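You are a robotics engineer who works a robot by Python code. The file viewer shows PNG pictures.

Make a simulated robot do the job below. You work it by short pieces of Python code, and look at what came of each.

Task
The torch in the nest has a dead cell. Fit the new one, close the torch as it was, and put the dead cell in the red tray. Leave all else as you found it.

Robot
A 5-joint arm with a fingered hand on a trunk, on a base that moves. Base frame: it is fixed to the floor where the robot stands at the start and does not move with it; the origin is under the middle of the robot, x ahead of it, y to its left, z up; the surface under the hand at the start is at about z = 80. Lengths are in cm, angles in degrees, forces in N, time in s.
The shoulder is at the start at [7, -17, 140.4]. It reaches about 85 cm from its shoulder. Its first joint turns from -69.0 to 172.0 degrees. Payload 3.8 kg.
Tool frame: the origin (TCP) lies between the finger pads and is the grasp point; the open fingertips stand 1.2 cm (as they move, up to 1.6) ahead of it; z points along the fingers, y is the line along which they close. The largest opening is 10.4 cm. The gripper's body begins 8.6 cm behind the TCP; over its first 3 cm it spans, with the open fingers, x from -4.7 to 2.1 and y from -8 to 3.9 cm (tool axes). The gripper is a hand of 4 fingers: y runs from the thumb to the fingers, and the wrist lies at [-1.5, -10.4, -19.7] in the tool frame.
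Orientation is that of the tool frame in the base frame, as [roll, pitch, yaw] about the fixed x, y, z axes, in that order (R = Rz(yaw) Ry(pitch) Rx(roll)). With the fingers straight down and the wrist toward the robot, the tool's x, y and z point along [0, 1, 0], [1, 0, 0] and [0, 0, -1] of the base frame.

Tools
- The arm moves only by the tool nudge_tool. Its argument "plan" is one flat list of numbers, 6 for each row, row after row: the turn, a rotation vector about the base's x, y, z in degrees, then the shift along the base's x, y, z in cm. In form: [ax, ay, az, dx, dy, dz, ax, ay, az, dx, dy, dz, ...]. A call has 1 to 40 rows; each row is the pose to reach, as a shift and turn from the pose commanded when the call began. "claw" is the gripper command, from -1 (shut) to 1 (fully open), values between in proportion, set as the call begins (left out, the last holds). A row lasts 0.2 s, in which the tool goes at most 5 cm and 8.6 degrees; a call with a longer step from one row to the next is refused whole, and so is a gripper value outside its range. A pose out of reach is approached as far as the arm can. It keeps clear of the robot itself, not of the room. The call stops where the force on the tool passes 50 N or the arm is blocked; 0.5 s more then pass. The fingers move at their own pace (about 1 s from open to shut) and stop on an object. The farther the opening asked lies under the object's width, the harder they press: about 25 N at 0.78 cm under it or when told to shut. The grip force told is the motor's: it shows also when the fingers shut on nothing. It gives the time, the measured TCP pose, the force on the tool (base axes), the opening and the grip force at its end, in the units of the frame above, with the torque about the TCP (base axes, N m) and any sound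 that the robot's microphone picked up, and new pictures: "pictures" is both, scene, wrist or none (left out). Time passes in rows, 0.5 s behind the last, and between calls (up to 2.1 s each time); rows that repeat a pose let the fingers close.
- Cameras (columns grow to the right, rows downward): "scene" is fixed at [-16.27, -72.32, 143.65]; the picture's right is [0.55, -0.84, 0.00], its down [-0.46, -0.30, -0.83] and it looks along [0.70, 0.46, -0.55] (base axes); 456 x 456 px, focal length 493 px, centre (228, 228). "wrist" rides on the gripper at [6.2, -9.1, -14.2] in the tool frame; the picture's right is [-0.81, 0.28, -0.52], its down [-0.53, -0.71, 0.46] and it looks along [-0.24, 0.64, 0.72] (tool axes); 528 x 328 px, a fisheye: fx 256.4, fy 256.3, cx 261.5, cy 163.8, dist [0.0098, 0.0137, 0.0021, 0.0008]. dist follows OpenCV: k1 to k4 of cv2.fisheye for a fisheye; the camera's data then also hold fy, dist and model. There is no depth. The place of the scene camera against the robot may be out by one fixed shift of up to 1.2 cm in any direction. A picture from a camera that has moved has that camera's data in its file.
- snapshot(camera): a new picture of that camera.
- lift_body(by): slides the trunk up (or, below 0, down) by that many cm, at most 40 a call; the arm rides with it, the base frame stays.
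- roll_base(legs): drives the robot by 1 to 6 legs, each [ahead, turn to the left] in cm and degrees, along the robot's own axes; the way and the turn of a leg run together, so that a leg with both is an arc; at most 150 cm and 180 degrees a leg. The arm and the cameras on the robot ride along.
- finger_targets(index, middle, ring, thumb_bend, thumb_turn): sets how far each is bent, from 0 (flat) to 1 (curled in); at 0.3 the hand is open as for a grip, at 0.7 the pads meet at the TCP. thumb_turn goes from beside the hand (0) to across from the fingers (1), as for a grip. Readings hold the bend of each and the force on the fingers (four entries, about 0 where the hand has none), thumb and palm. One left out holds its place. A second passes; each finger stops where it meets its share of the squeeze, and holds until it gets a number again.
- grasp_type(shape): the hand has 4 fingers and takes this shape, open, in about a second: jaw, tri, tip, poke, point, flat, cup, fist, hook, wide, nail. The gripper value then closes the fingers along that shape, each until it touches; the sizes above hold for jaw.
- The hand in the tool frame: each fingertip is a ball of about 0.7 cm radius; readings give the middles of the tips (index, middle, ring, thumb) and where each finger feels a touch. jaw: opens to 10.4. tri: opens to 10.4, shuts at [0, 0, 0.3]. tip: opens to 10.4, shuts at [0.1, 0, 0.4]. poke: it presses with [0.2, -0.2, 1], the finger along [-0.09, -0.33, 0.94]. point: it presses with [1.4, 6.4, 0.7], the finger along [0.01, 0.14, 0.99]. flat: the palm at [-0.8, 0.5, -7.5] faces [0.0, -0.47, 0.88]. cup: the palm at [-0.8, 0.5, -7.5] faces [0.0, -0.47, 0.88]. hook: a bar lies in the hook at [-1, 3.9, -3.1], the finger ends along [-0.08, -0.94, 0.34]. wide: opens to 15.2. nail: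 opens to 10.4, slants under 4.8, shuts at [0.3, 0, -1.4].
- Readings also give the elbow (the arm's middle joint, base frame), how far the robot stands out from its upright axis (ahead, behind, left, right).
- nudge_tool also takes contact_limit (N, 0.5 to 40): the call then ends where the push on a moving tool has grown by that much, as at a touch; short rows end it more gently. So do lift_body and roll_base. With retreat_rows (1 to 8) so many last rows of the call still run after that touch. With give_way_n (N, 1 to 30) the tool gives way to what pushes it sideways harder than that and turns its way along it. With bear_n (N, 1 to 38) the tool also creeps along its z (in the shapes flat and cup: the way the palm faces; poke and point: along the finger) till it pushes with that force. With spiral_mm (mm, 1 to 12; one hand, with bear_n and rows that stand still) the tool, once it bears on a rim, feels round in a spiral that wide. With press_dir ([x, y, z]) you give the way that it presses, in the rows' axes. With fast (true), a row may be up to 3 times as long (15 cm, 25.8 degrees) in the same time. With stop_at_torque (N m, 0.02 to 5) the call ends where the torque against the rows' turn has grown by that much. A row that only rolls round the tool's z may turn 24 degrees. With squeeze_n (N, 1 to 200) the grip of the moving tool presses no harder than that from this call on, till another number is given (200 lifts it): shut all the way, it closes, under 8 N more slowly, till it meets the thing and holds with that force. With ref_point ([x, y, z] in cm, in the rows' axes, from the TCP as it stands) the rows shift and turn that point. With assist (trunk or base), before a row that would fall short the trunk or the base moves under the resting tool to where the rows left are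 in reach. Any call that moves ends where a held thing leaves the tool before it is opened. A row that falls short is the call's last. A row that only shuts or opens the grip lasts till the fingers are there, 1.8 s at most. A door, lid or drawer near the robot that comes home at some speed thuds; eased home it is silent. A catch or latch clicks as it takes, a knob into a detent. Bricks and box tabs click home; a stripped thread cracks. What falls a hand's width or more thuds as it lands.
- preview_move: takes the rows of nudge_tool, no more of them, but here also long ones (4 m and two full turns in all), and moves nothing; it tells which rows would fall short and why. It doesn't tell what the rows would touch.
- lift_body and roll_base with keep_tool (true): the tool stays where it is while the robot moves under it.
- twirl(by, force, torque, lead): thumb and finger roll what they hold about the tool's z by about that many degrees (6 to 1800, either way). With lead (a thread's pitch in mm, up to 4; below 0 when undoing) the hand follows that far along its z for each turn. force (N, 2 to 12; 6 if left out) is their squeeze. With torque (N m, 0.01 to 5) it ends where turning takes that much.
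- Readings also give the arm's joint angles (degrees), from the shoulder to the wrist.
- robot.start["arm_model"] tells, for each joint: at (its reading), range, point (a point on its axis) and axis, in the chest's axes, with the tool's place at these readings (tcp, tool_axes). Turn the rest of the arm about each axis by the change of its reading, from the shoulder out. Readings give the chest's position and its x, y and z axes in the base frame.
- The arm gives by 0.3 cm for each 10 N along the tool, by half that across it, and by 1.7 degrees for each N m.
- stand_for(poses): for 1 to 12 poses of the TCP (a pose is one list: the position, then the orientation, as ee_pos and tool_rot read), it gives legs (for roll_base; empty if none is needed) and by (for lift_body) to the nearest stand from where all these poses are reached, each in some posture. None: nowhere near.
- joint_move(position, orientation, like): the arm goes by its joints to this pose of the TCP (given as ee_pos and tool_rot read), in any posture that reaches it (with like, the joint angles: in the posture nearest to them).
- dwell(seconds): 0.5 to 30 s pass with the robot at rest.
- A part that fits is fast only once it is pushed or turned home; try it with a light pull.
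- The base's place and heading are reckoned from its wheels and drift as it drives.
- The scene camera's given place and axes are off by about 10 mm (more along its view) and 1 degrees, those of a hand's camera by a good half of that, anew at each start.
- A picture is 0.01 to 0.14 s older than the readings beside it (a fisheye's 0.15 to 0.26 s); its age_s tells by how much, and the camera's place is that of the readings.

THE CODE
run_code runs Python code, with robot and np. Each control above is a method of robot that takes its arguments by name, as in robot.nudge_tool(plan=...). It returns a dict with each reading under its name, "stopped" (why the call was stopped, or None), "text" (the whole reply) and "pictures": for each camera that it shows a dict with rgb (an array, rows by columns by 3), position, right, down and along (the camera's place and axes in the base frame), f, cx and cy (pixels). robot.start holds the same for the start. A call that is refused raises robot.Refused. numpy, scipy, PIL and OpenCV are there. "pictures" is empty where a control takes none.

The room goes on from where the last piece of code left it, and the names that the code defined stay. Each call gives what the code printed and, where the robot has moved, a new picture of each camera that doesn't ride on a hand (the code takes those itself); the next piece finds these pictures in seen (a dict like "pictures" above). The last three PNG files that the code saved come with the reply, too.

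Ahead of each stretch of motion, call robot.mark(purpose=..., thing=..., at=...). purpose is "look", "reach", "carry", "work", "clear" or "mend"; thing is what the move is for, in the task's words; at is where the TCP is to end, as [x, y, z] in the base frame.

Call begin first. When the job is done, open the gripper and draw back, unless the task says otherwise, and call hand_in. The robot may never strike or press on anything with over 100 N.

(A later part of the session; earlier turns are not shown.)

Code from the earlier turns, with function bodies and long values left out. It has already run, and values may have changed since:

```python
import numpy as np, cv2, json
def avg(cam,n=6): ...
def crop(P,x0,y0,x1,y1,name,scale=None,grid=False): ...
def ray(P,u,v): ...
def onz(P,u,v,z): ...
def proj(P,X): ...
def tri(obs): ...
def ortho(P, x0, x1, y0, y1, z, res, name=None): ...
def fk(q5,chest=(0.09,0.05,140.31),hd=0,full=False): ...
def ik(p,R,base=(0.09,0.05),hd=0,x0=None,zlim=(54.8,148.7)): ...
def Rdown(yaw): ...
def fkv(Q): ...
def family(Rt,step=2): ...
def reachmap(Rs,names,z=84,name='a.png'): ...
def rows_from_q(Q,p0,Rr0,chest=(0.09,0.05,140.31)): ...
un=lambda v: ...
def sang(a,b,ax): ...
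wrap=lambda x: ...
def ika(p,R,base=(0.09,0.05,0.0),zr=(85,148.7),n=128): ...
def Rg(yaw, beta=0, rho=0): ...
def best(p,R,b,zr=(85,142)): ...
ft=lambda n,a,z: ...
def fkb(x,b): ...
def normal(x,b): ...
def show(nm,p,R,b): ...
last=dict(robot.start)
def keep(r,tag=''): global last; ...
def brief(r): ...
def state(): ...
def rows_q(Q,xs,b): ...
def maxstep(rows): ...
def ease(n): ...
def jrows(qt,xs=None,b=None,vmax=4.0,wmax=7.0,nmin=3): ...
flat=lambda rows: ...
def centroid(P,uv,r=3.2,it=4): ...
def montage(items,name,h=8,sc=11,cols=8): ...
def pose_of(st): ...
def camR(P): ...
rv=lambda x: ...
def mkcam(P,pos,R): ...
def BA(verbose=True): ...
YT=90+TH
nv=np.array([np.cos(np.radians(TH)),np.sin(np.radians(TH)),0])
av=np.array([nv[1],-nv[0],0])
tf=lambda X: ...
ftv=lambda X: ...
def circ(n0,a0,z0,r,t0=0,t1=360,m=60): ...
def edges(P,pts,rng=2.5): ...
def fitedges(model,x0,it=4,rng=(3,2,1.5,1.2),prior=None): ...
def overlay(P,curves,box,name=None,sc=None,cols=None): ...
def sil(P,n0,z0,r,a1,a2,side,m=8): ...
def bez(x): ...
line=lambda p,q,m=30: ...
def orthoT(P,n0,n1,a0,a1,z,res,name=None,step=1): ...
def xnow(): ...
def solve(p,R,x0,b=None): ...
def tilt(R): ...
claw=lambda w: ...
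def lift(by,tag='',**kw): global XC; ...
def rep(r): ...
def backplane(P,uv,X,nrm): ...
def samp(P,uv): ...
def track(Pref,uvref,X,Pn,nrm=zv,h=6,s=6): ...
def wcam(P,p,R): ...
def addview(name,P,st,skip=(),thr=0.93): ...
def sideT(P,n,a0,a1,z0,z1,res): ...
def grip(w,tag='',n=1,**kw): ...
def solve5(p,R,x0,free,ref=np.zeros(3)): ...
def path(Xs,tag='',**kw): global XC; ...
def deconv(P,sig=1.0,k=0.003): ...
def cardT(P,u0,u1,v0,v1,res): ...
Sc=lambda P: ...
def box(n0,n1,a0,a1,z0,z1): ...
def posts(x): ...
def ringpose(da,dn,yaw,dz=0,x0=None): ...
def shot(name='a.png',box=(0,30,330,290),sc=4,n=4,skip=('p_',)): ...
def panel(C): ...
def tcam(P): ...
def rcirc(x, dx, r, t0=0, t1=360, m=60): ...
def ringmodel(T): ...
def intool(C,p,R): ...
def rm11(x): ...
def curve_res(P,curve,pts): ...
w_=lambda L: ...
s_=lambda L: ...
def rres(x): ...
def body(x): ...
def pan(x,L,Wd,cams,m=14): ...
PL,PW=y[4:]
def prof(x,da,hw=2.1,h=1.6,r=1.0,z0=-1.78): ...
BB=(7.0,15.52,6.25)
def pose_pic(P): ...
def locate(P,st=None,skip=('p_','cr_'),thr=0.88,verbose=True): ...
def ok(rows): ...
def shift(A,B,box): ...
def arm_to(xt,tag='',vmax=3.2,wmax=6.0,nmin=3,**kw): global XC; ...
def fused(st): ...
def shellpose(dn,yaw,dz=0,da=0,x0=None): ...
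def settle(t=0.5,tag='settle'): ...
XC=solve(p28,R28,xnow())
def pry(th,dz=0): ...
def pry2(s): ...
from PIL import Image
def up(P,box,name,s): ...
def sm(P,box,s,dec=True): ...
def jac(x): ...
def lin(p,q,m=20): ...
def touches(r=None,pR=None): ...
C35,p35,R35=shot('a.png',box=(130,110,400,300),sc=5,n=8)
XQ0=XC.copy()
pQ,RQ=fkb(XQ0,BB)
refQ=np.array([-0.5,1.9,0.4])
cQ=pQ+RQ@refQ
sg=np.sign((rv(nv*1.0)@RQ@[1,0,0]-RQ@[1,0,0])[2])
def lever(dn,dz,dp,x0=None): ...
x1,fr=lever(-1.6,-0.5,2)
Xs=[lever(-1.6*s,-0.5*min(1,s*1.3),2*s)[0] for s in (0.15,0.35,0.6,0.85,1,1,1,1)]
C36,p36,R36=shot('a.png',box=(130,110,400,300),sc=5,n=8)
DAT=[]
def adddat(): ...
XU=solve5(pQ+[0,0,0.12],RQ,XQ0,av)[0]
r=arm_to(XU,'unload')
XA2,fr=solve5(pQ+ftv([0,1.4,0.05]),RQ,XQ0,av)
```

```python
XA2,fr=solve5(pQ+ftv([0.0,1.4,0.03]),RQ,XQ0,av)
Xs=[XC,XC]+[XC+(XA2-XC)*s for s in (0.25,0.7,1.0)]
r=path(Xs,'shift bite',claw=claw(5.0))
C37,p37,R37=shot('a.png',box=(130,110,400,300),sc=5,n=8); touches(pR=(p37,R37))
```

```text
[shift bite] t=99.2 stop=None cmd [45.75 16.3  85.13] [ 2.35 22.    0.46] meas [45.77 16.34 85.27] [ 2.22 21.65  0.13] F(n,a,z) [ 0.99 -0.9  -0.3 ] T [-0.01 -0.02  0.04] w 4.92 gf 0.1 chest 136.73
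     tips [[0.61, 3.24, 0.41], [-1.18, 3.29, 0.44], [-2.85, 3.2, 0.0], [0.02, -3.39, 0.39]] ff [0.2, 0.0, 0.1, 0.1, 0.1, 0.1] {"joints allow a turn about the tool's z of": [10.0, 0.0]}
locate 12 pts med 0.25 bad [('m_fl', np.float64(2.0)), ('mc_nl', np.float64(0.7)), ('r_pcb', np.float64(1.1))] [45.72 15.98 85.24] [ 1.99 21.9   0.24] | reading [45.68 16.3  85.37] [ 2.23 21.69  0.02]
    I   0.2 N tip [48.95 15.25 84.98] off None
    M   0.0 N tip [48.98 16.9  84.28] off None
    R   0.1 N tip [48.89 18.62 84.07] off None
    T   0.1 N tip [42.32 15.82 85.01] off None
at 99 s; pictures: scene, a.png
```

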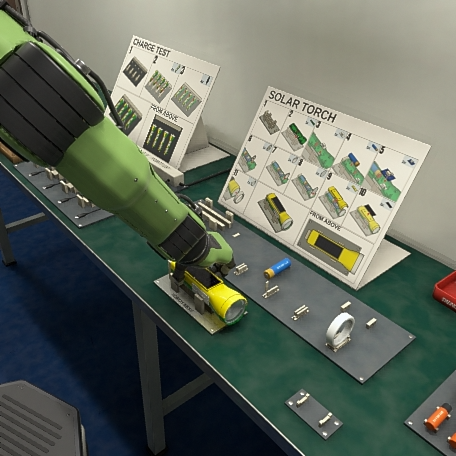

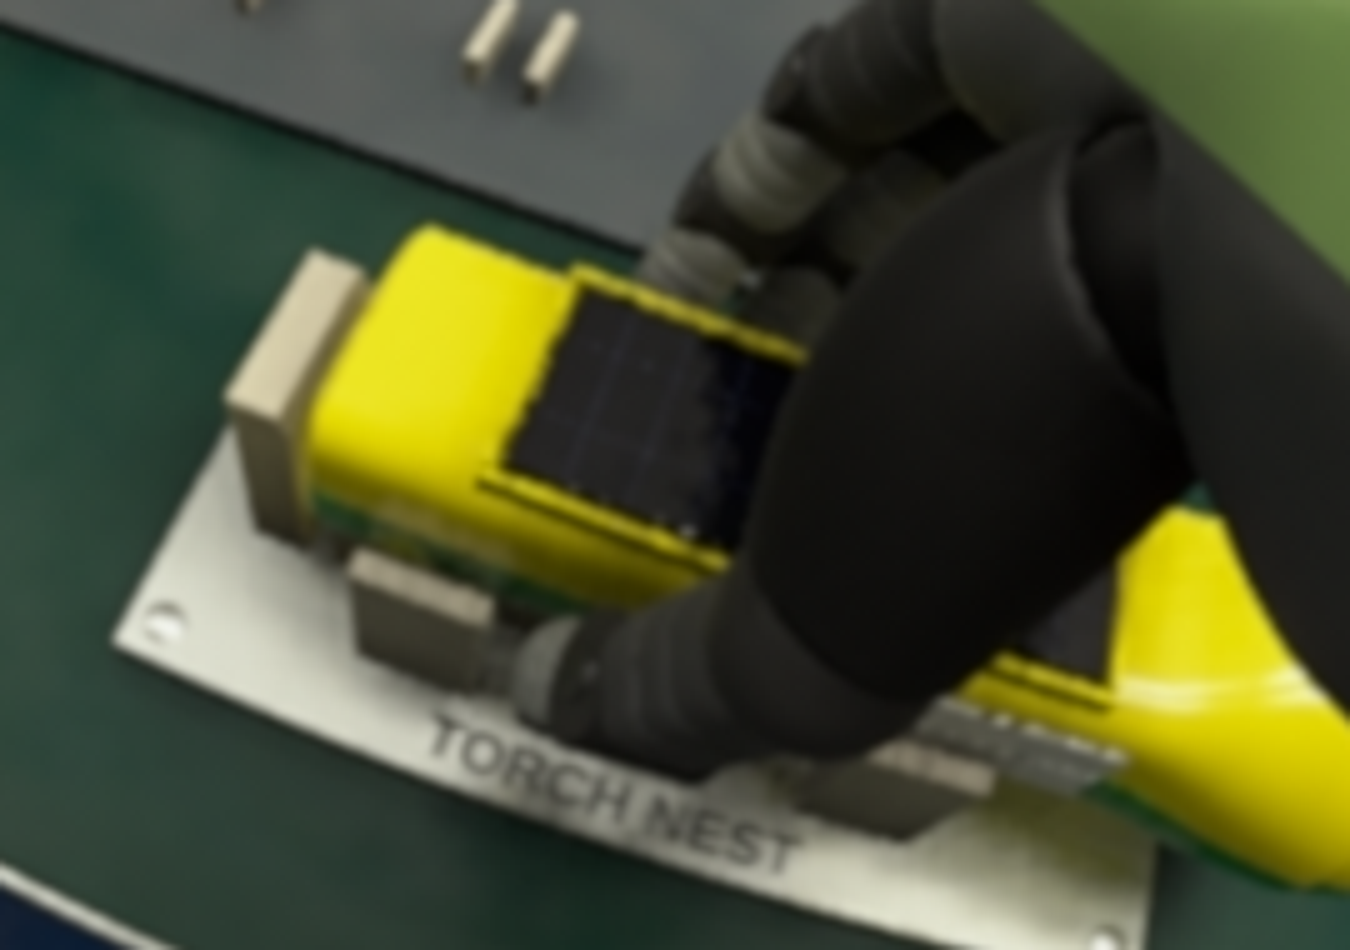

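```python
r=grip(None,'close bite',n=1,squeeze_n=20)
C38,p38,R38=shot('a.png',box=(130,110,400,300),sc=5,n=8); touches(pR=(p38,R38)); adddat()
```

```text
[close bite] t=100.3 stop=None cmd [45.75 16.3  85.13] [ 2.35 22.    0.46] meas [45.76 16.3  85.27] [ 2.23 21.64  0.1 ] F(n,a,z) [ 1.34 -0.79 -0.9 ] T [-0.01  0.01  0.07] w 3.58 gf 19.8 chest 136.72
     tips [[0.57, 2.4, 0.33], [-1.12, 2.43, 0.41], [-2.83, 2.35, 0.08], [-0.05, -2.59, 0.26]] ff [7.9, 3.4, 2.5, 0.0, 13.2, 0.0] {'mean force': [0.28, -0.16, -0.05], 'touch': [[0.63, 2.03, 0.35], [-1.06, 2.03, 0.39], [-2.83, 1.87, 0.01], [-0.01, -2.09, 0.32]], "joints allow a turn about the tool's z of": [10.0, 0.0]}
locate 12 pts med 0.30 bad [('m_fl', np.float64(2.1)), ('mc_nl', np.float64(0.6))] [45.79 16.25 85.26] [ 2.19 21.55  0.27] | reading [45.67 16.3  85.36] [ 2.24 21.65 -0.01]
    I   7.9 N tip [48.19 15.59 85.07] off [-0.37 -0.06  0.02]
    M   3.4 N tip [48.19 17.13 84.37] off [-0.4  -0.05  0.06]
    R   2.5 N tip [48.11 18.85 84.05] off [-0.48  0.03  0.08]
    T  13.2 N tip [43.2  16.21 85.1 ] off [ 0.5  -0.06 -0.06]
tau [ 0.13  0.14 -0.02  0.   -0.06] dq [ 0.06 -0.17  0.12 -0.18 -0.69  0.26] chest [7.0, 15.61, 136.72] [0.0, -0.0003, 1.0]
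at 100 s; pictures: scene, a.png
```

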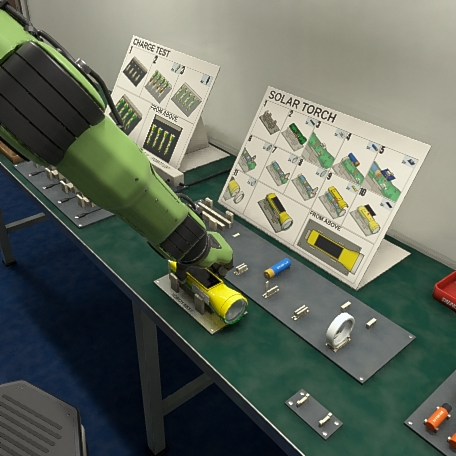

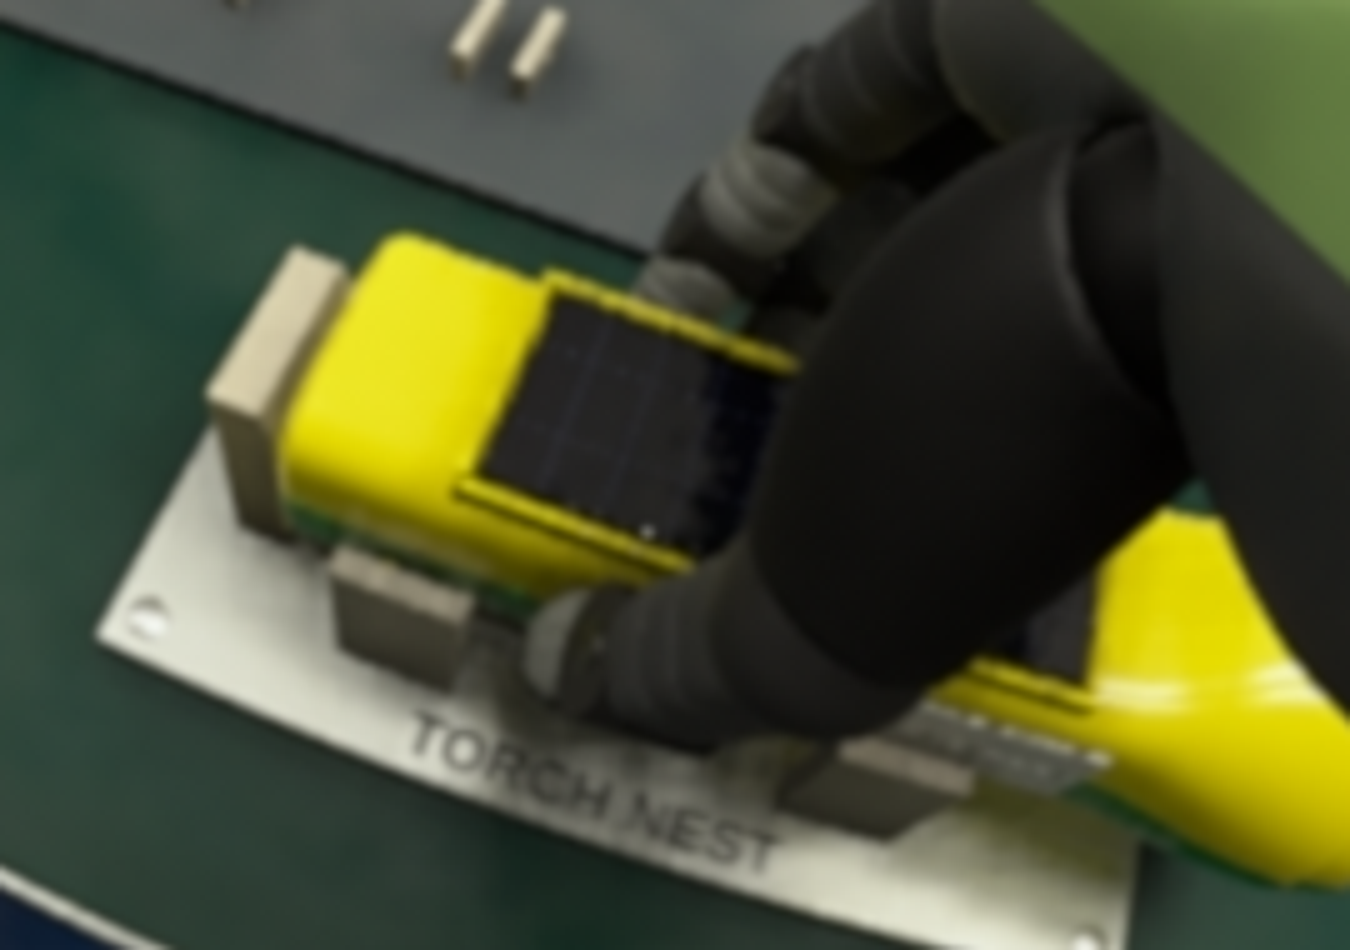

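```python
robot.mark(purpose='work',thing='upper shell',at=[float(v) for v in ft(45.1,16.3,85.25)])
XQ0=XC.copy(); pQ,RQ=fkb(XQ0,BB); cQ=pQ+RQ@refQ
Xs=[lever(-1.4*s,-0.15*s,1.5*s)[0] for s in (0.2,0.5,0.8,1,1,1,1)]
print(ok(rows_q(Xs,XC,BB)))
r=path(Xs,'bed')
C39,p39,R39=shot('a.png',box=(130,110,400,300),sc=5,n=8); touches(pR=(p39,R39)); print(tf(r.get('mean force',r['wrist_force']))); adddat()
```

```text
(True, 'every row is in reach')
[bed] t=101.9 stop=None cmd [44.38 16.32 85.07] [ 4.79 23.49  0.93] meas [45.02 16.4  85.28] [ 3.9  23.1   0.29] F(n,a,z) [17.42  1.78  5.1 ] T [-0.06  0.47  0.02] w 3.43 gf 19.9 chest 136.69
     tips [[0.6, 2.83, 0.42], [-1.04, 2.85, 0.41], [-2.77, 3.05, -0.04], [0.04, -2.09, 0.22]] ff [16.9, 10.1, 3.9, 0.0, 14.2, 0.1] {'mean force': [16.43, -6.64, 5.13], 'touch': [[0.64, 2.52, 0.51], [-1.12, 2.48, 0.35], [-2.81, 2.51, 0.07], [-0.01, -1.61, 0.26]], "joints allow a turn about the tool's z of": [10.0, 0.0]}
locate 12 pts med 0.22 bad [('m_fl', np.float64(2.0)), ('mc_nl', np.float64(0.6))] [45.17 16.29 85.3 ] [ 3.95 23.05  0.38] | reading [45.09 16.12 85.29] [ 4.03 23.14  0.07]
    I  16.9 N tip [47.98 15.55 84.95] off [-0.31 -0.07 -0.05]
    M  10.1 N tip [47.97 17.07 84.32] off [-0.37  0.1   0.05]
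    R   3.9 N tip [48.16 18.83 84.04] off [-0.55 -0.   -0.08]
    T  14.2 N tip [43.07 16.18 85.26] off [ 0.48  0.03 -0.09]
[17.61  1.98  5.13]
tau [ 9.44  5.97 -1.19 -0.72  0.1 ] dq [ 0.88 -0.3  -0.45  0.13 -1.16  0.23] chest [7.28, 15.45, 136.69] [0.0021, -0.0007, 1.0]
at 102 s; pictures: scene, a.png
```

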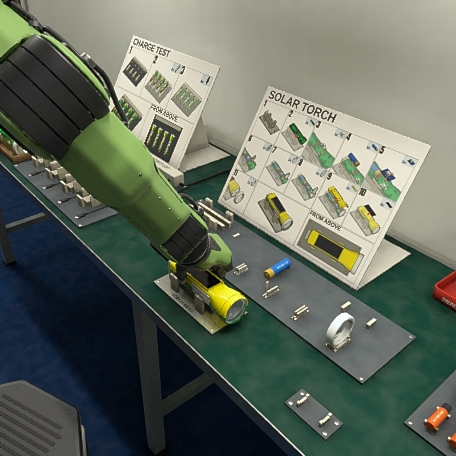

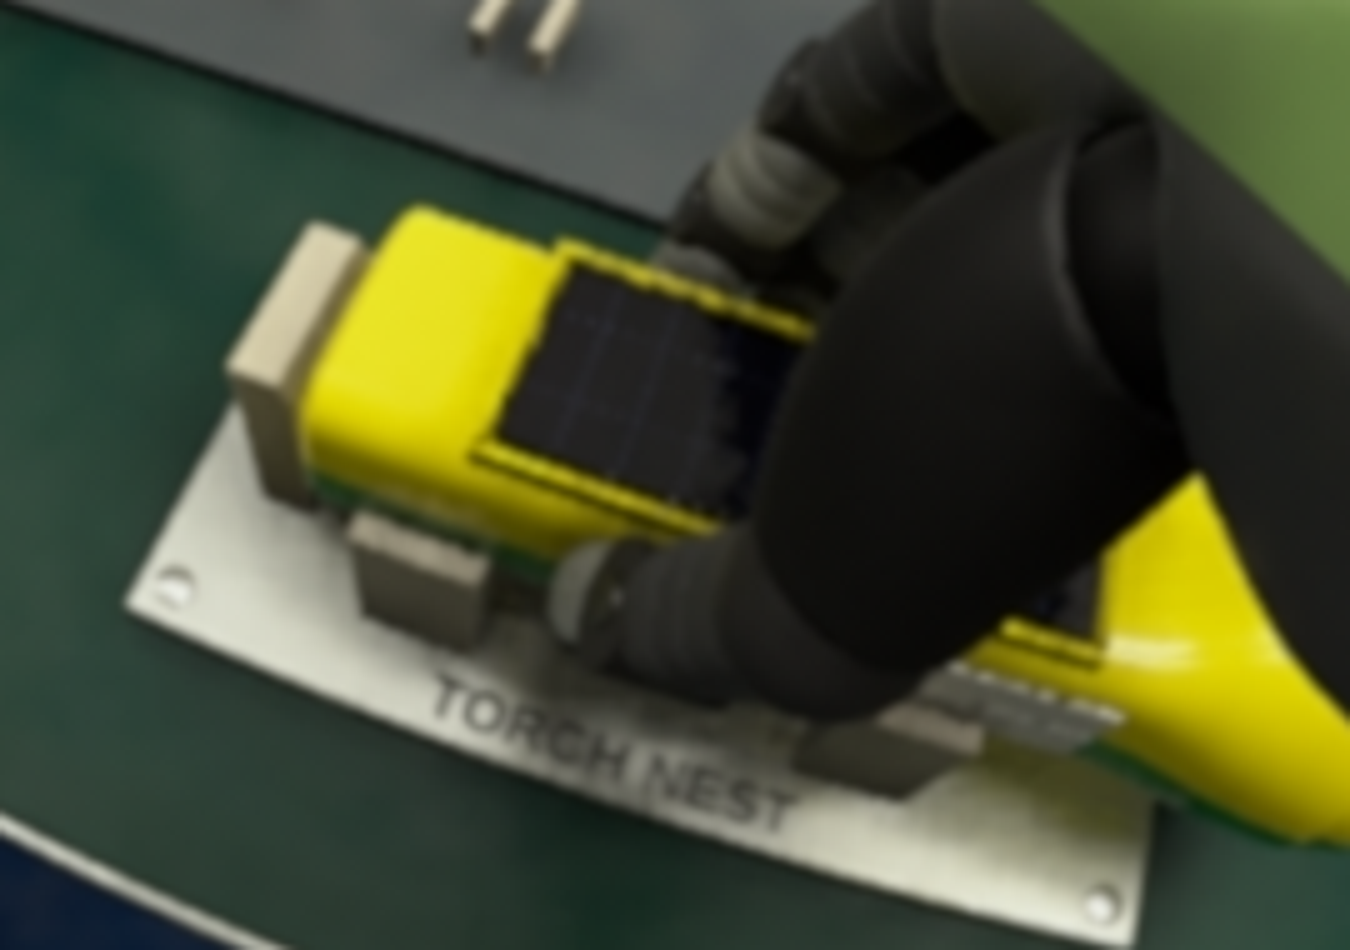

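```python
XQ1=XC.copy(); pQ1,RQ1=fkb(XQ1,BB); refQ1=np.array([-0.6,2.5,0.4]); cQ1=pQ1+RQ1@refQ1
def lever1(dn,dz,dp): return solve5(cQ1+ftv([dn,0,dz]),rv(nv*dp*sg)@RQ1,XQ1,av,refQ1)[0]
S_=[(0.25,0),(0.55,0.05),(0.8,0.2),(0.95,0.4),(1,0.6),(1,0.8),(1,1),(1,1),(1,1),(1,1)]
Xs=[lever1(-1.0*a,-0.1*a+0.03*b,6*b) for a,b in S_]
print(tf(fkb(Xs[-1],BB)[0]),tilt(fkb(Xs[-1],BB)[1]),ok(rows_q(Xs,XC,BB)))
r=path(Xs,'lever',squeeze_n=25)
C40,p40,R40=shot('a.png',box=(130,110,400,300),sc=5,n=8); touches(pR=(p40,R40)); print(tf(r.get('mean force',r['wrist_force']))); adddat()
```

```text
[43.37 16.4  85.02] [ 4.38 29.48  0.56] (True, 'every row is in reach')
[lever] t=104.0 stop=None cmd [43.37 16.4  85.02] [ 4.38 29.48  0.56] meas [44.51 16.43 85.3 ] [ 2.83 28.99  0.22] F(n,a,z) [24.87  0.95  6.3 ] T [-0.1   0.62 -0.08] w 3.78 gf 24.6 chest 136.78
     tips [[0.71, 3.36, 0.47], [-1.06, 3.25, 0.48], [-2.72, 3.4, -0.07], [0.11, -1.54, 0.08]] ff [22.2, 15.1, 3.9, 0.0, 15.6, 0.0] {'mean force': [25.55, -8.56, 6.92], 'touch': [[0.74, 2.94, 0.59], [-1.13, 3.0, 0.5], [-2.65, 2.9, 0.0], [0.08, -1.09, 0.21]], "joints allow a turn about the tool's z of": [0.0, 0.0]}
locate 12 pts med 0.17 bad [('m_fl', np.float64(2.2)), ('mc_nl', np.float64(0.6))] [44.69 16.38 85.22] [ 2.76 28.89  0.38] | reading [44.6  16.45 85.17] [ 2.82 28.91  0.04]
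    I  22.2 N tip [48.04 15.51 84.99] off [-0.42 -0.08 -0.07]
    M  15.1 N tip [47.89 17.06 84.13] off [-0.25  0.05 -0.04]
    R   3.9 N tip [48.04 18.77 83.8 ] off [-0.5  -0.09 -0.  ]
    T  15.6 N tip [43.15 16.25 85.27] off [ 0.44 -0.04 -0.15]
[26.91  1.37  6.92]
tau [14.41  8.87 -0.49 -0.79  0.26] dq [ 1.54 -0.6  -0.58 -0.32 -1.26  0.32] chest [7.49, 15.42, 136.78] [0.0035, -0.0009, 1.0]
at 104 s; pictures: scene, a.png
```

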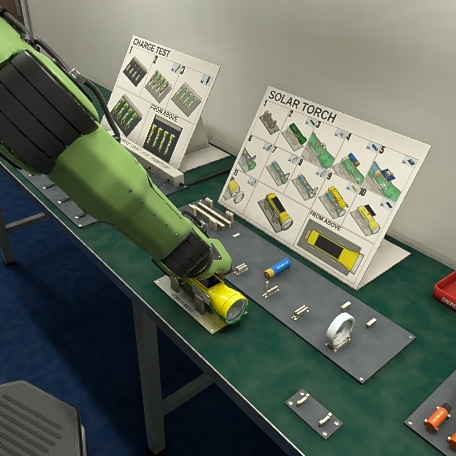

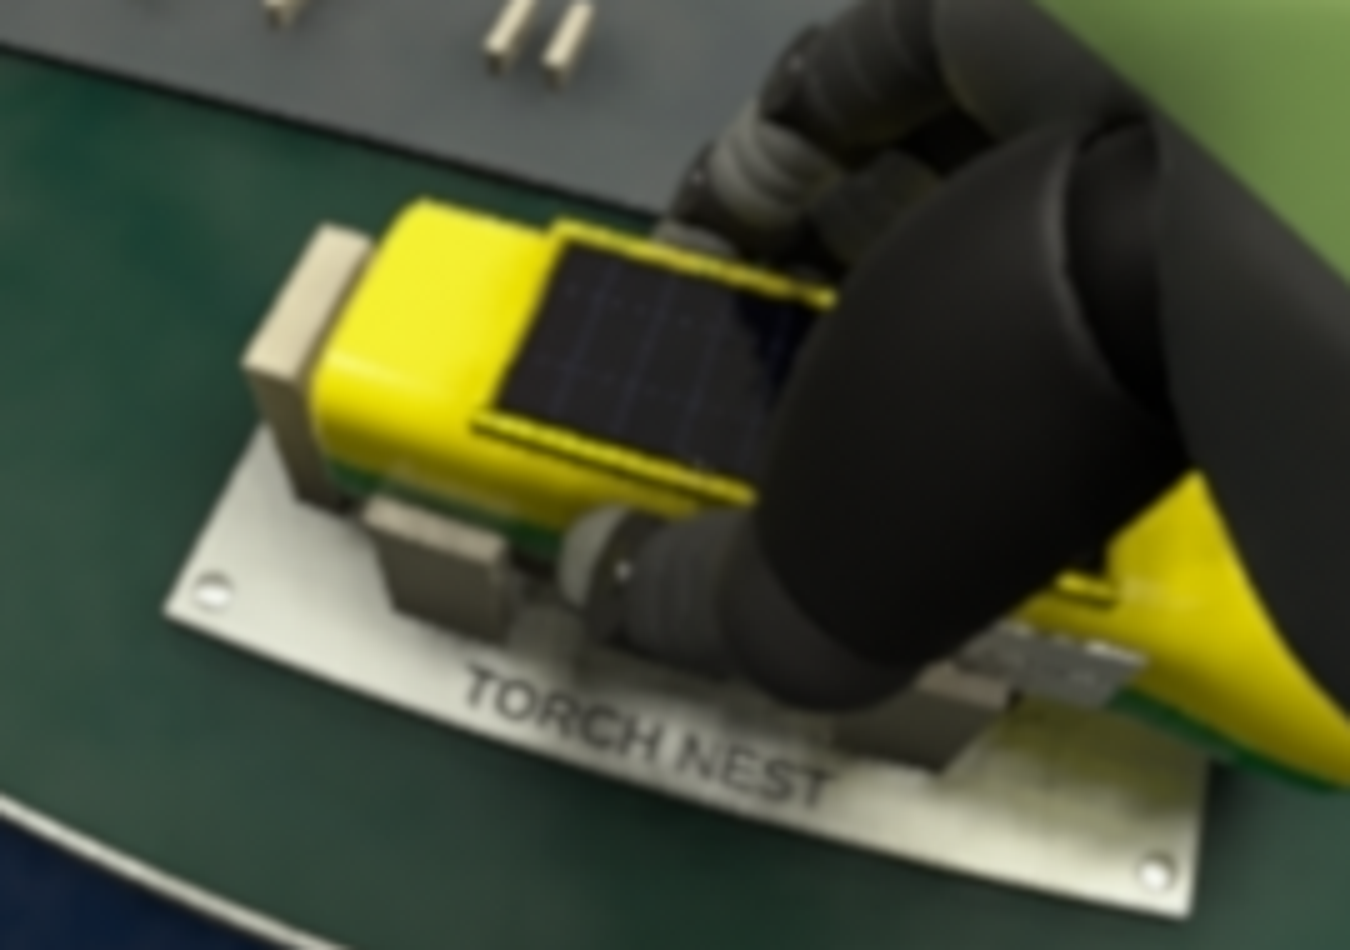

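```python
XQ1=XC.copy(); pQ1,RQ1=fkb(XQ1,BB); refQ1=np.array([-1.0,3.0,0.5]); cQ1=pQ1+RQ1@refQ1
S_=[0.15,0.35,0.55,0.75,0.9,1,1,1,1]
Xs=[lever1(-0.25*a,0.3*a,4.5*a) for a in S_]
print(tf(fkb(Xs[-1],BB)[0]),tilt(fkb(Xs[-1],BB)[1]),ok(rows_q(Xs,XC,BB)))
r=path(Xs,'lever up')
C41,p41,R41=shot('a.png',box=(130,110,400,300),sc=5,n=8); touches(pR=(p41,R41)); print(tf(r.get('mean force',r['wrist_force']))); adddat()
```

```text
[43.1 16.5 85.3] [ 3.26 33.98  0.03] (True, 'every row is in reach')
[lever up] t=105.9 stop=None cmd [43.1 16.5 85.3] [ 3.26 33.98  0.03] meas [43.94 16.55 85.46] [ 2.26 33.5  -0.42] F(n,a,z) [22.98  1.99  3.1 ] T [-0.06  0.38  0.09] w 4.07 gf 25.5 chest 136.6
     tips [[0.71, 3.36, 0.47], [-1.18, 3.87, 0.49], [-2.64, 4.07, 0.03], [-0.03, -1.62, 0.06]] ff [18.5, 17.8, 4.1, 0.0, 18.3, 0.1] {'mean force': [21.66, -8.23, 3.55], 'touch': [[0.73, 2.92, 0.49], [-1.21, 3.51, 0.54], [-2.63, 3.5, -0.03], [-0.03, -1.08, 0.14]], "joints allow a turn about the tool's z of": [0.0, 0.0], 'heard': 'pop'}
locate 13 pts med 0.21 bad [('m_fl', np.float64(2.3)), ('mc_nl', np.float64(0.6)), ('r_pcb', np.float64(0.6))] [44.11 16.51 85.44] [ 2.18 33.34 -0.21] | reading [44.09 16.56 85.38] [ 2.32 33.54 -0.52]
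    I  18.5 N tip [47.46 15.61 85.32] off [-0.44 -0.02  0.01]
    M  17.8 N tip [47.96 17.17 84.25] off [-0.36  0.   -0.05]
    R   4.1 N tip [48.16 18.64 83.82] off [-0.57  0.03  0.08]
    T  18.3 N tip [42.49 16.52 85.43] off [ 0.54 -0.05 -0.09]
[23.08  2.1   3.55]
tau [11.54  7.39 -0.64 -0.99  0.08] dq [ 1.01 -0.2  -0.3  -0.26 -0.92  0.14] chest [7.38, 15.43, 136.6] [0.003, -0.0012, 1.0]
at 106 s; pictures: scene, a.png
```

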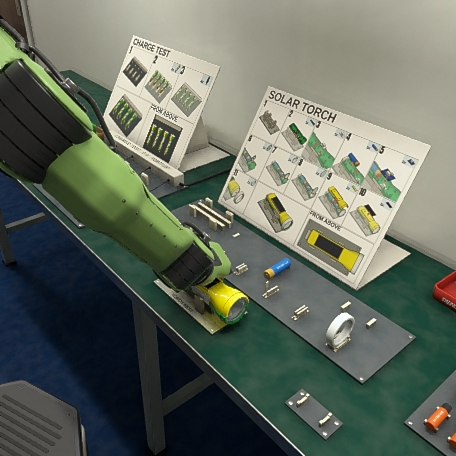

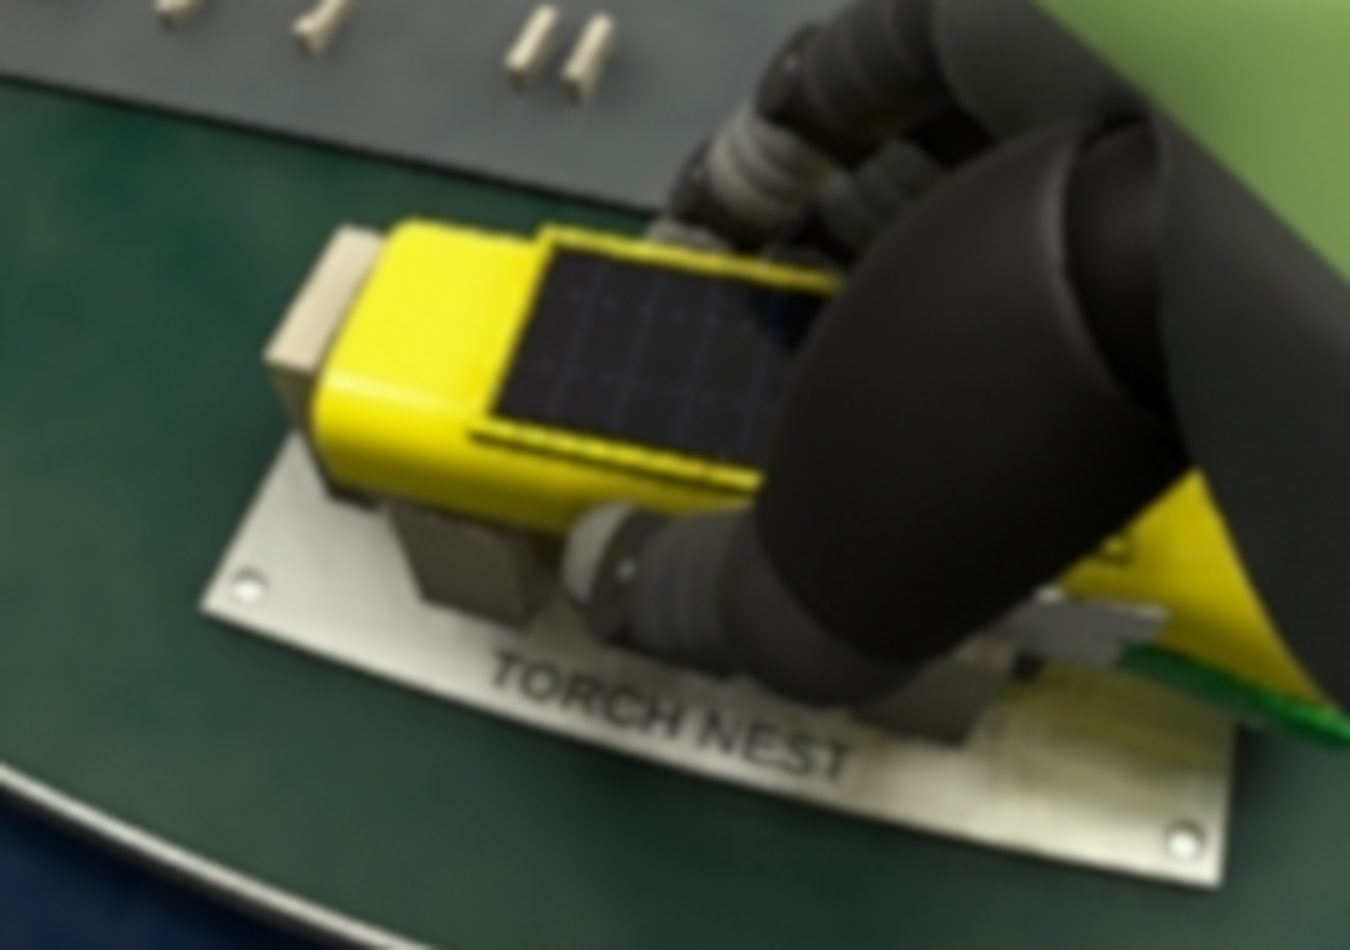

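```python
W41=avg('wrist',16); C41,p41,R41=locate(W41,last,skip=('p_',)); S41=avg('scene',16)
Image.fromarray(sm(S41,(165,250,265,340),13)).save('b.png')
up(deconv(W41,0.8,0.01),(160,130,440,300),'a.png',5.5)
```

```text
locate 13 pts med 0.21 bad [('m_fl', np.float64(2.3)), ('mc_nl', np.float64(0.6)), ('r_pcb', np.float64(0.6))] [44.11 16.51 85.44] [ 2.18 33.34 -0.21] | reading [44.09 16.56 85.38] [ 2.32 33.54 -0.52]
at 106 s; pictures: b.png, a.png
```

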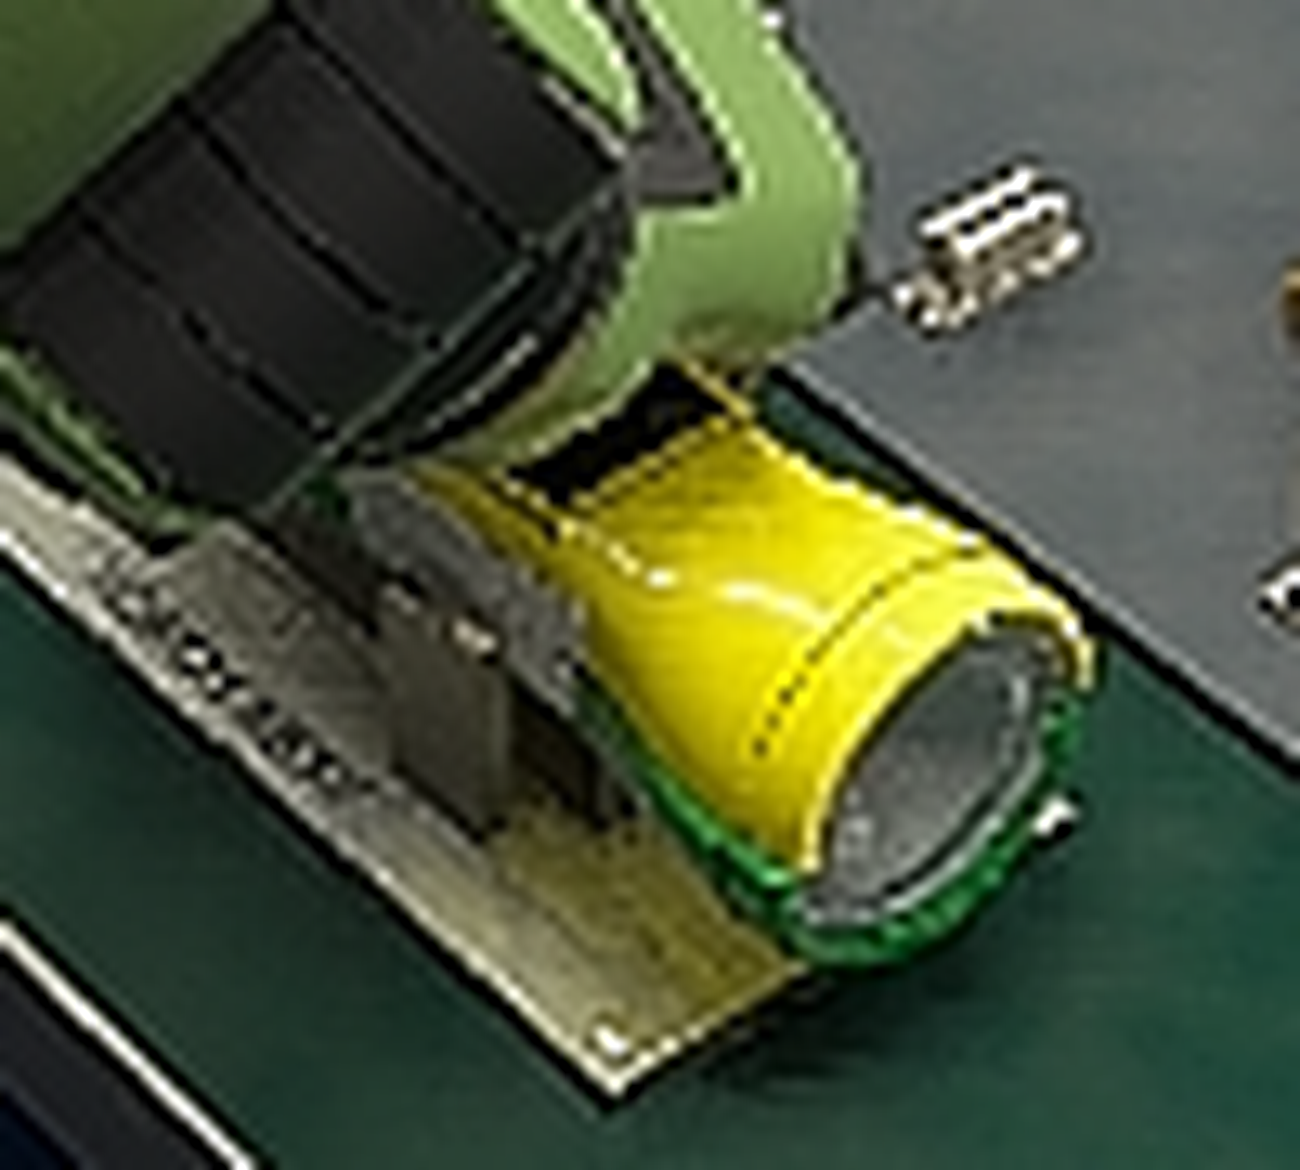

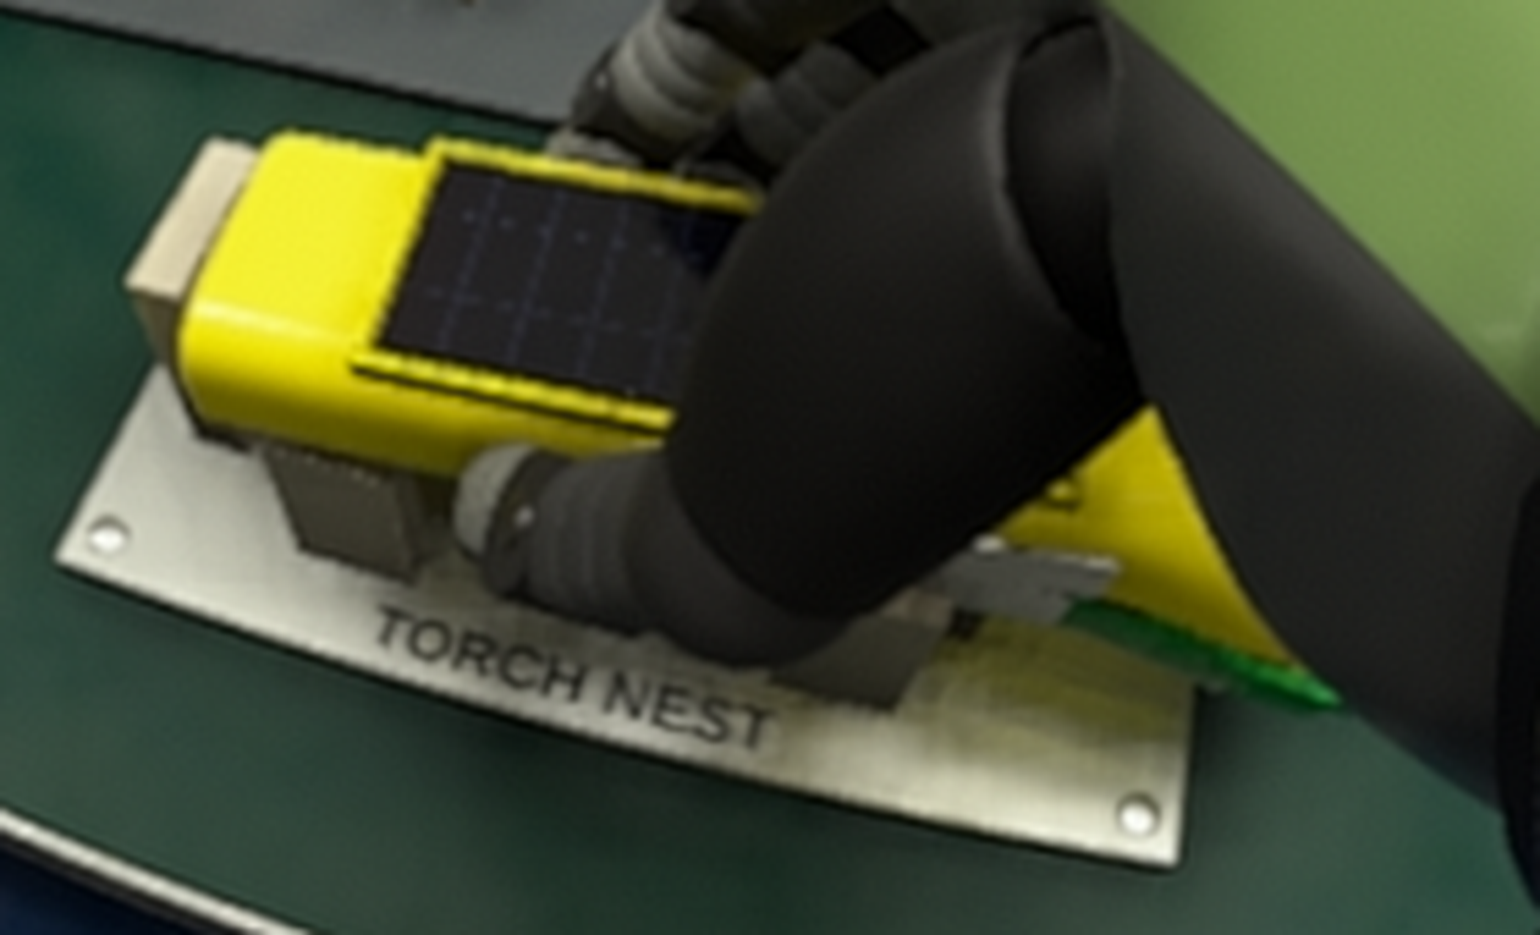

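```python
D41=deconv(C41,0.8,0.01); SC41=Sc(S41)
def seg(B,p,q,m=8): return B(np.linspace(p,q,m))
def m41(x):
    B=body(x); h,l=PW/2,PL/2
    return [(C41,seg(B,[h,-l+.3,0],[h,-0.8,0])),(C41,seg(B,[-h,-l+.3,0],[-h,-1.3,0])),(C41,seg(B,[-h+.3,-l,0],[h-.3,-l,0])),
            (SC41,seg(B,[-h+.4,l,0],[h-.4,l,0])),(SC41,seg(B,[-h,l-1.2,0],[-h,l-.3,0],3)),(SC41,seg(B,[h,l-1.2,0],[h,l-.3,0],3))]
x0=np.array([45.2,18.3,86.6,4.,1,0])
x41,e=fitedges(m41,x0,prior=lambda y:(y-x0)/[1,1,.3,4,2,3]*0.3); print(x41,e)
B=body(x41)
def outline(B):
    hw=lambda a:np.interp(a,[-6.6,5.0,9.05,9.06,10.1],[2.1,2.1,2.9,2.6,2.6]); A=np.r_[-6.6,5,7,9.05,9.06,10.1]
    return [B(np.c_[s*hw(A),A,np.full(len(A),-1.78)]) for s in(1,-1)]+[B([[2.6*np.cos(t),10.1,-1.78+2.6*np.sin(t)] for t in np.linspace(0,np.pi,20)])]+[c for _,c in [(0,seg(B,[s*PW/2,-PL/2,0],[s*PW/2,PL/2,0])) for s in(1,-1)]+[(0,seg(B,[-PW/2,s*PL/2,0],[PW/2,s*PL/2,0])) for s in(1,-1)]]
overlay(D41,outline(B),(160,130,440,300),'a.png',sc=5); overlay(SC41,outline(B),(165,250,265,340),'b.png',sc=12);
```

```text
[45.26 18.33 86.71  3.64  0.17 -0.18] 0.17849611120848802
at 106 s; pictures: a.png, b.png
```

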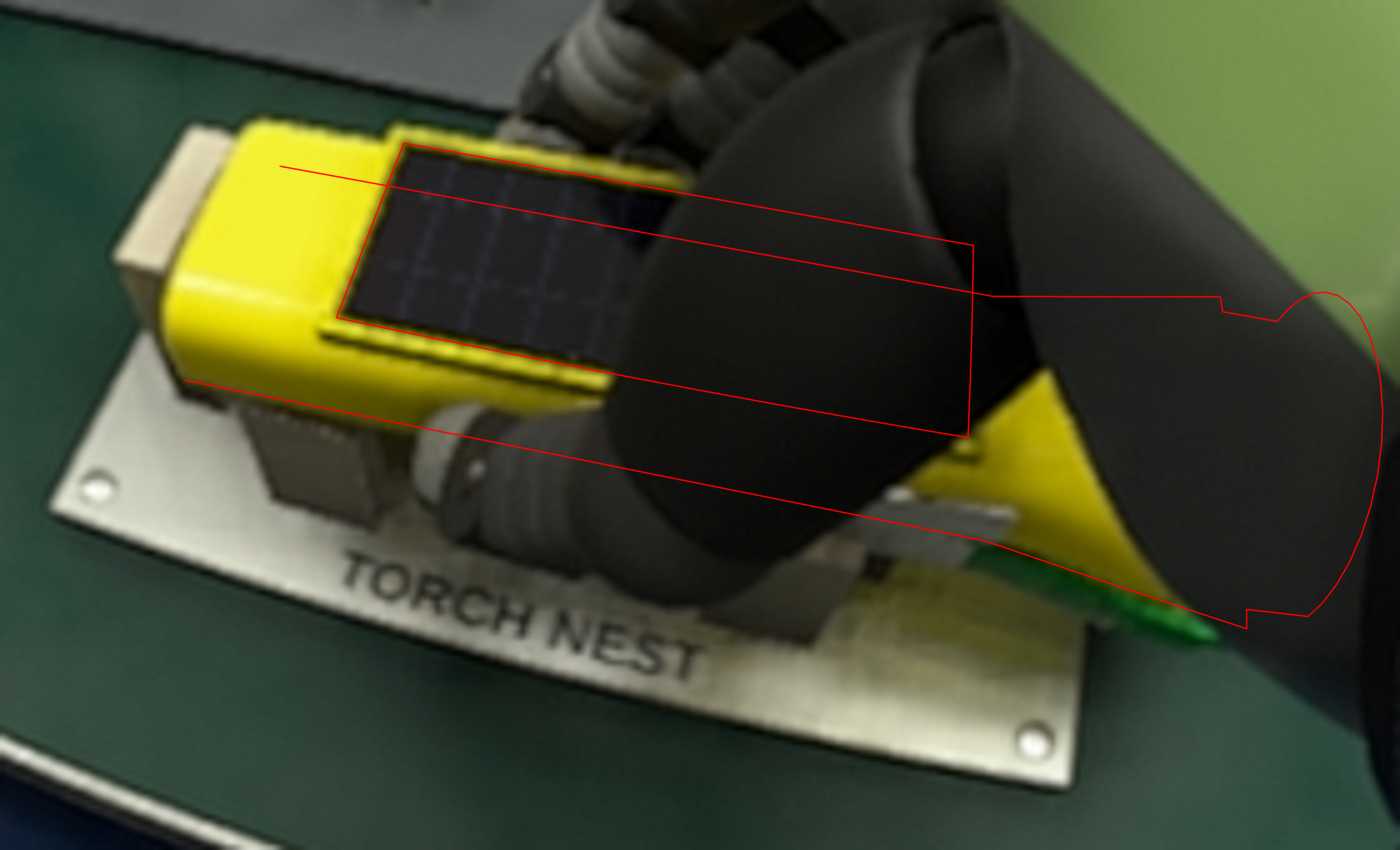

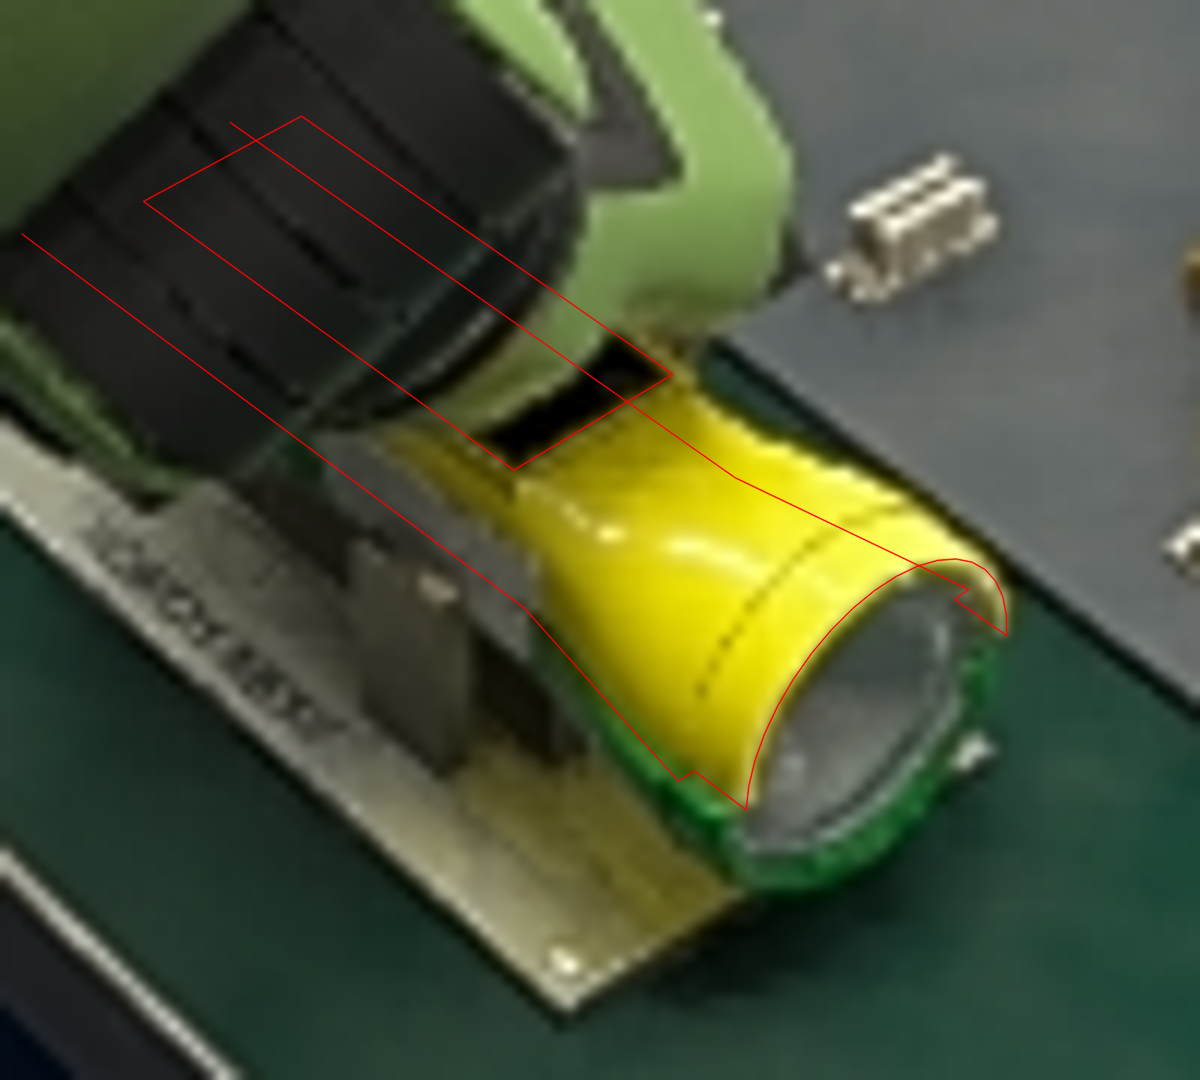

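```python
robot.mark(purpose='work',thing='upper shell',at=[float(v) for v in ft(45.75,16.5,85.4)])
pc,Rc=fkb(XC,BB)
Rt=rv(np.array([0,0,-3.3]))@rv(av*0.0)@Rc
XU2,fr=solve5(ft(45.72,16.45,85.28),Rt,XC,av); print(XU2,fr,tilt(fkb(XU2,BB)[1]),normal(XC,BB))
XU3,fr=solve5(ft(45.72,16.45,85.28),Rc,XC,av); print(XU3,fr,tilt(fkb(XU3,BB)[1]))
print(solve(ft(45.8,18.8,85.8),Rg(YT),XC))
```

```text
[-47.12  61.78  79.66  20.93 101.5  136.46] 3.064986439823808 [-0.69 34.14  2.32] (array([-0.5 , -0.01,  0.87]), array([ -8.88,  11.76, -12.45]))
[-45.73  60.33  77.36  25.07  96.49 136.46] 6.576054684059945 [-3.12 33.93 -1.91]
[-48.33  63.04  97.15 -21.68  80.05 139.06]
at 106 s; pictures: none, as the robot has not moved
```

```python
r=arm_to(XU2,'unload',nmin=5,squeeze_n=10)
W42=avg('wrist',12); C42,p42,R42=locate(W42,last,skip=('p_',)); S42=avg('scene',12); SC42=Sc(S42); touches(pR=(p42,R42))
def m42(x):
    B=body(x); h,l=PW/2,PL/2
    return [(C42,seg(B,[h,-l+.3,0],[h,-0.8,0])),(C42,seg(B,[-h,-l+.3,0],[-h,-1.6,0])),(C42,seg(B,[-h+.3,-l,0],[h-.3,-l,0])),
            (SC42,seg(B,[-h+.4,l,0],[h-.4,l,0])),(SC42,seg(B,[-h,l-1.0,0],[-h,l-.3,0],3)),(SC42,seg(B,[h,l-1.0,0],[h,l-.3,0],3))]
x0=np.array([45.7,18.3,86.65,1.,0,0])
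x42,e=fitedges(m42,x0,prior=lambda y:(y-x0)/[1,1,.3,4,2,3]*0.3); print(x42,e)
B=body(x42); overlay(deconv(C42,0.8,0.01),outline(B),(160,130,440,300),'a.png',sc=5); overlay(SC42,outline(B),(165,250,265,340),'b.png',sc=12);
```

```text
[unload] t=107.4 stop=None cmd [45.72 16.45 85.28] [-0.69 34.14  2.32] meas [45.54 16.54 85.34] [-0.17 33.99  2.15] F(n,a,z) [-0.6   0.07  1.3 ] T [-0.01 -0.04  0.04] w 3.68 gf 10.0 chest 136.5
     tips [[0.54, 2.65, 0.4], [-1.12, 2.72, 0.46], [-2.64, 3.32, 0.05], [0.06, -2.44, 0.33]] ff [6.4, 1.6, 0.0, 0.1, 9.3, 0.0] {'touch': [[0.55, 2.19, 0.39], [-1.06, 2.21, 0.38], None, [-0.01, -1.89, 0.21]], "joints allow a turn about the tool's z of": [0.0, 0.0]}
locate 12 pts med 0.13 bad [('m_fl', np.float64(2.2)), ('mc_nl', np.float64(0.7))] [45.52 16.52 85.37] [-0.35 33.92  2.23] | reading [45.6  16.55 85.32] [-0.29 33.94  2.1 ]
    I   6.4 N tip [48.19 15.96 85.33] off [-0.46 -0.02  0.02]
    M   1.6 N tip [48.2  17.3  84.35] off [-0.51 -0.02  0.1 ]
    R   0.0 N tip [48.74 18.81 83.84] off None
    T   9.3 N tip [43.09 16.2  85.14] off [0.55 0.15 0.06]
[45.68 18.47 86.67 -1.46  0.82  2.82] 0.1166156957137458
at 107 s; pictures: scene, a.png, b.png
```

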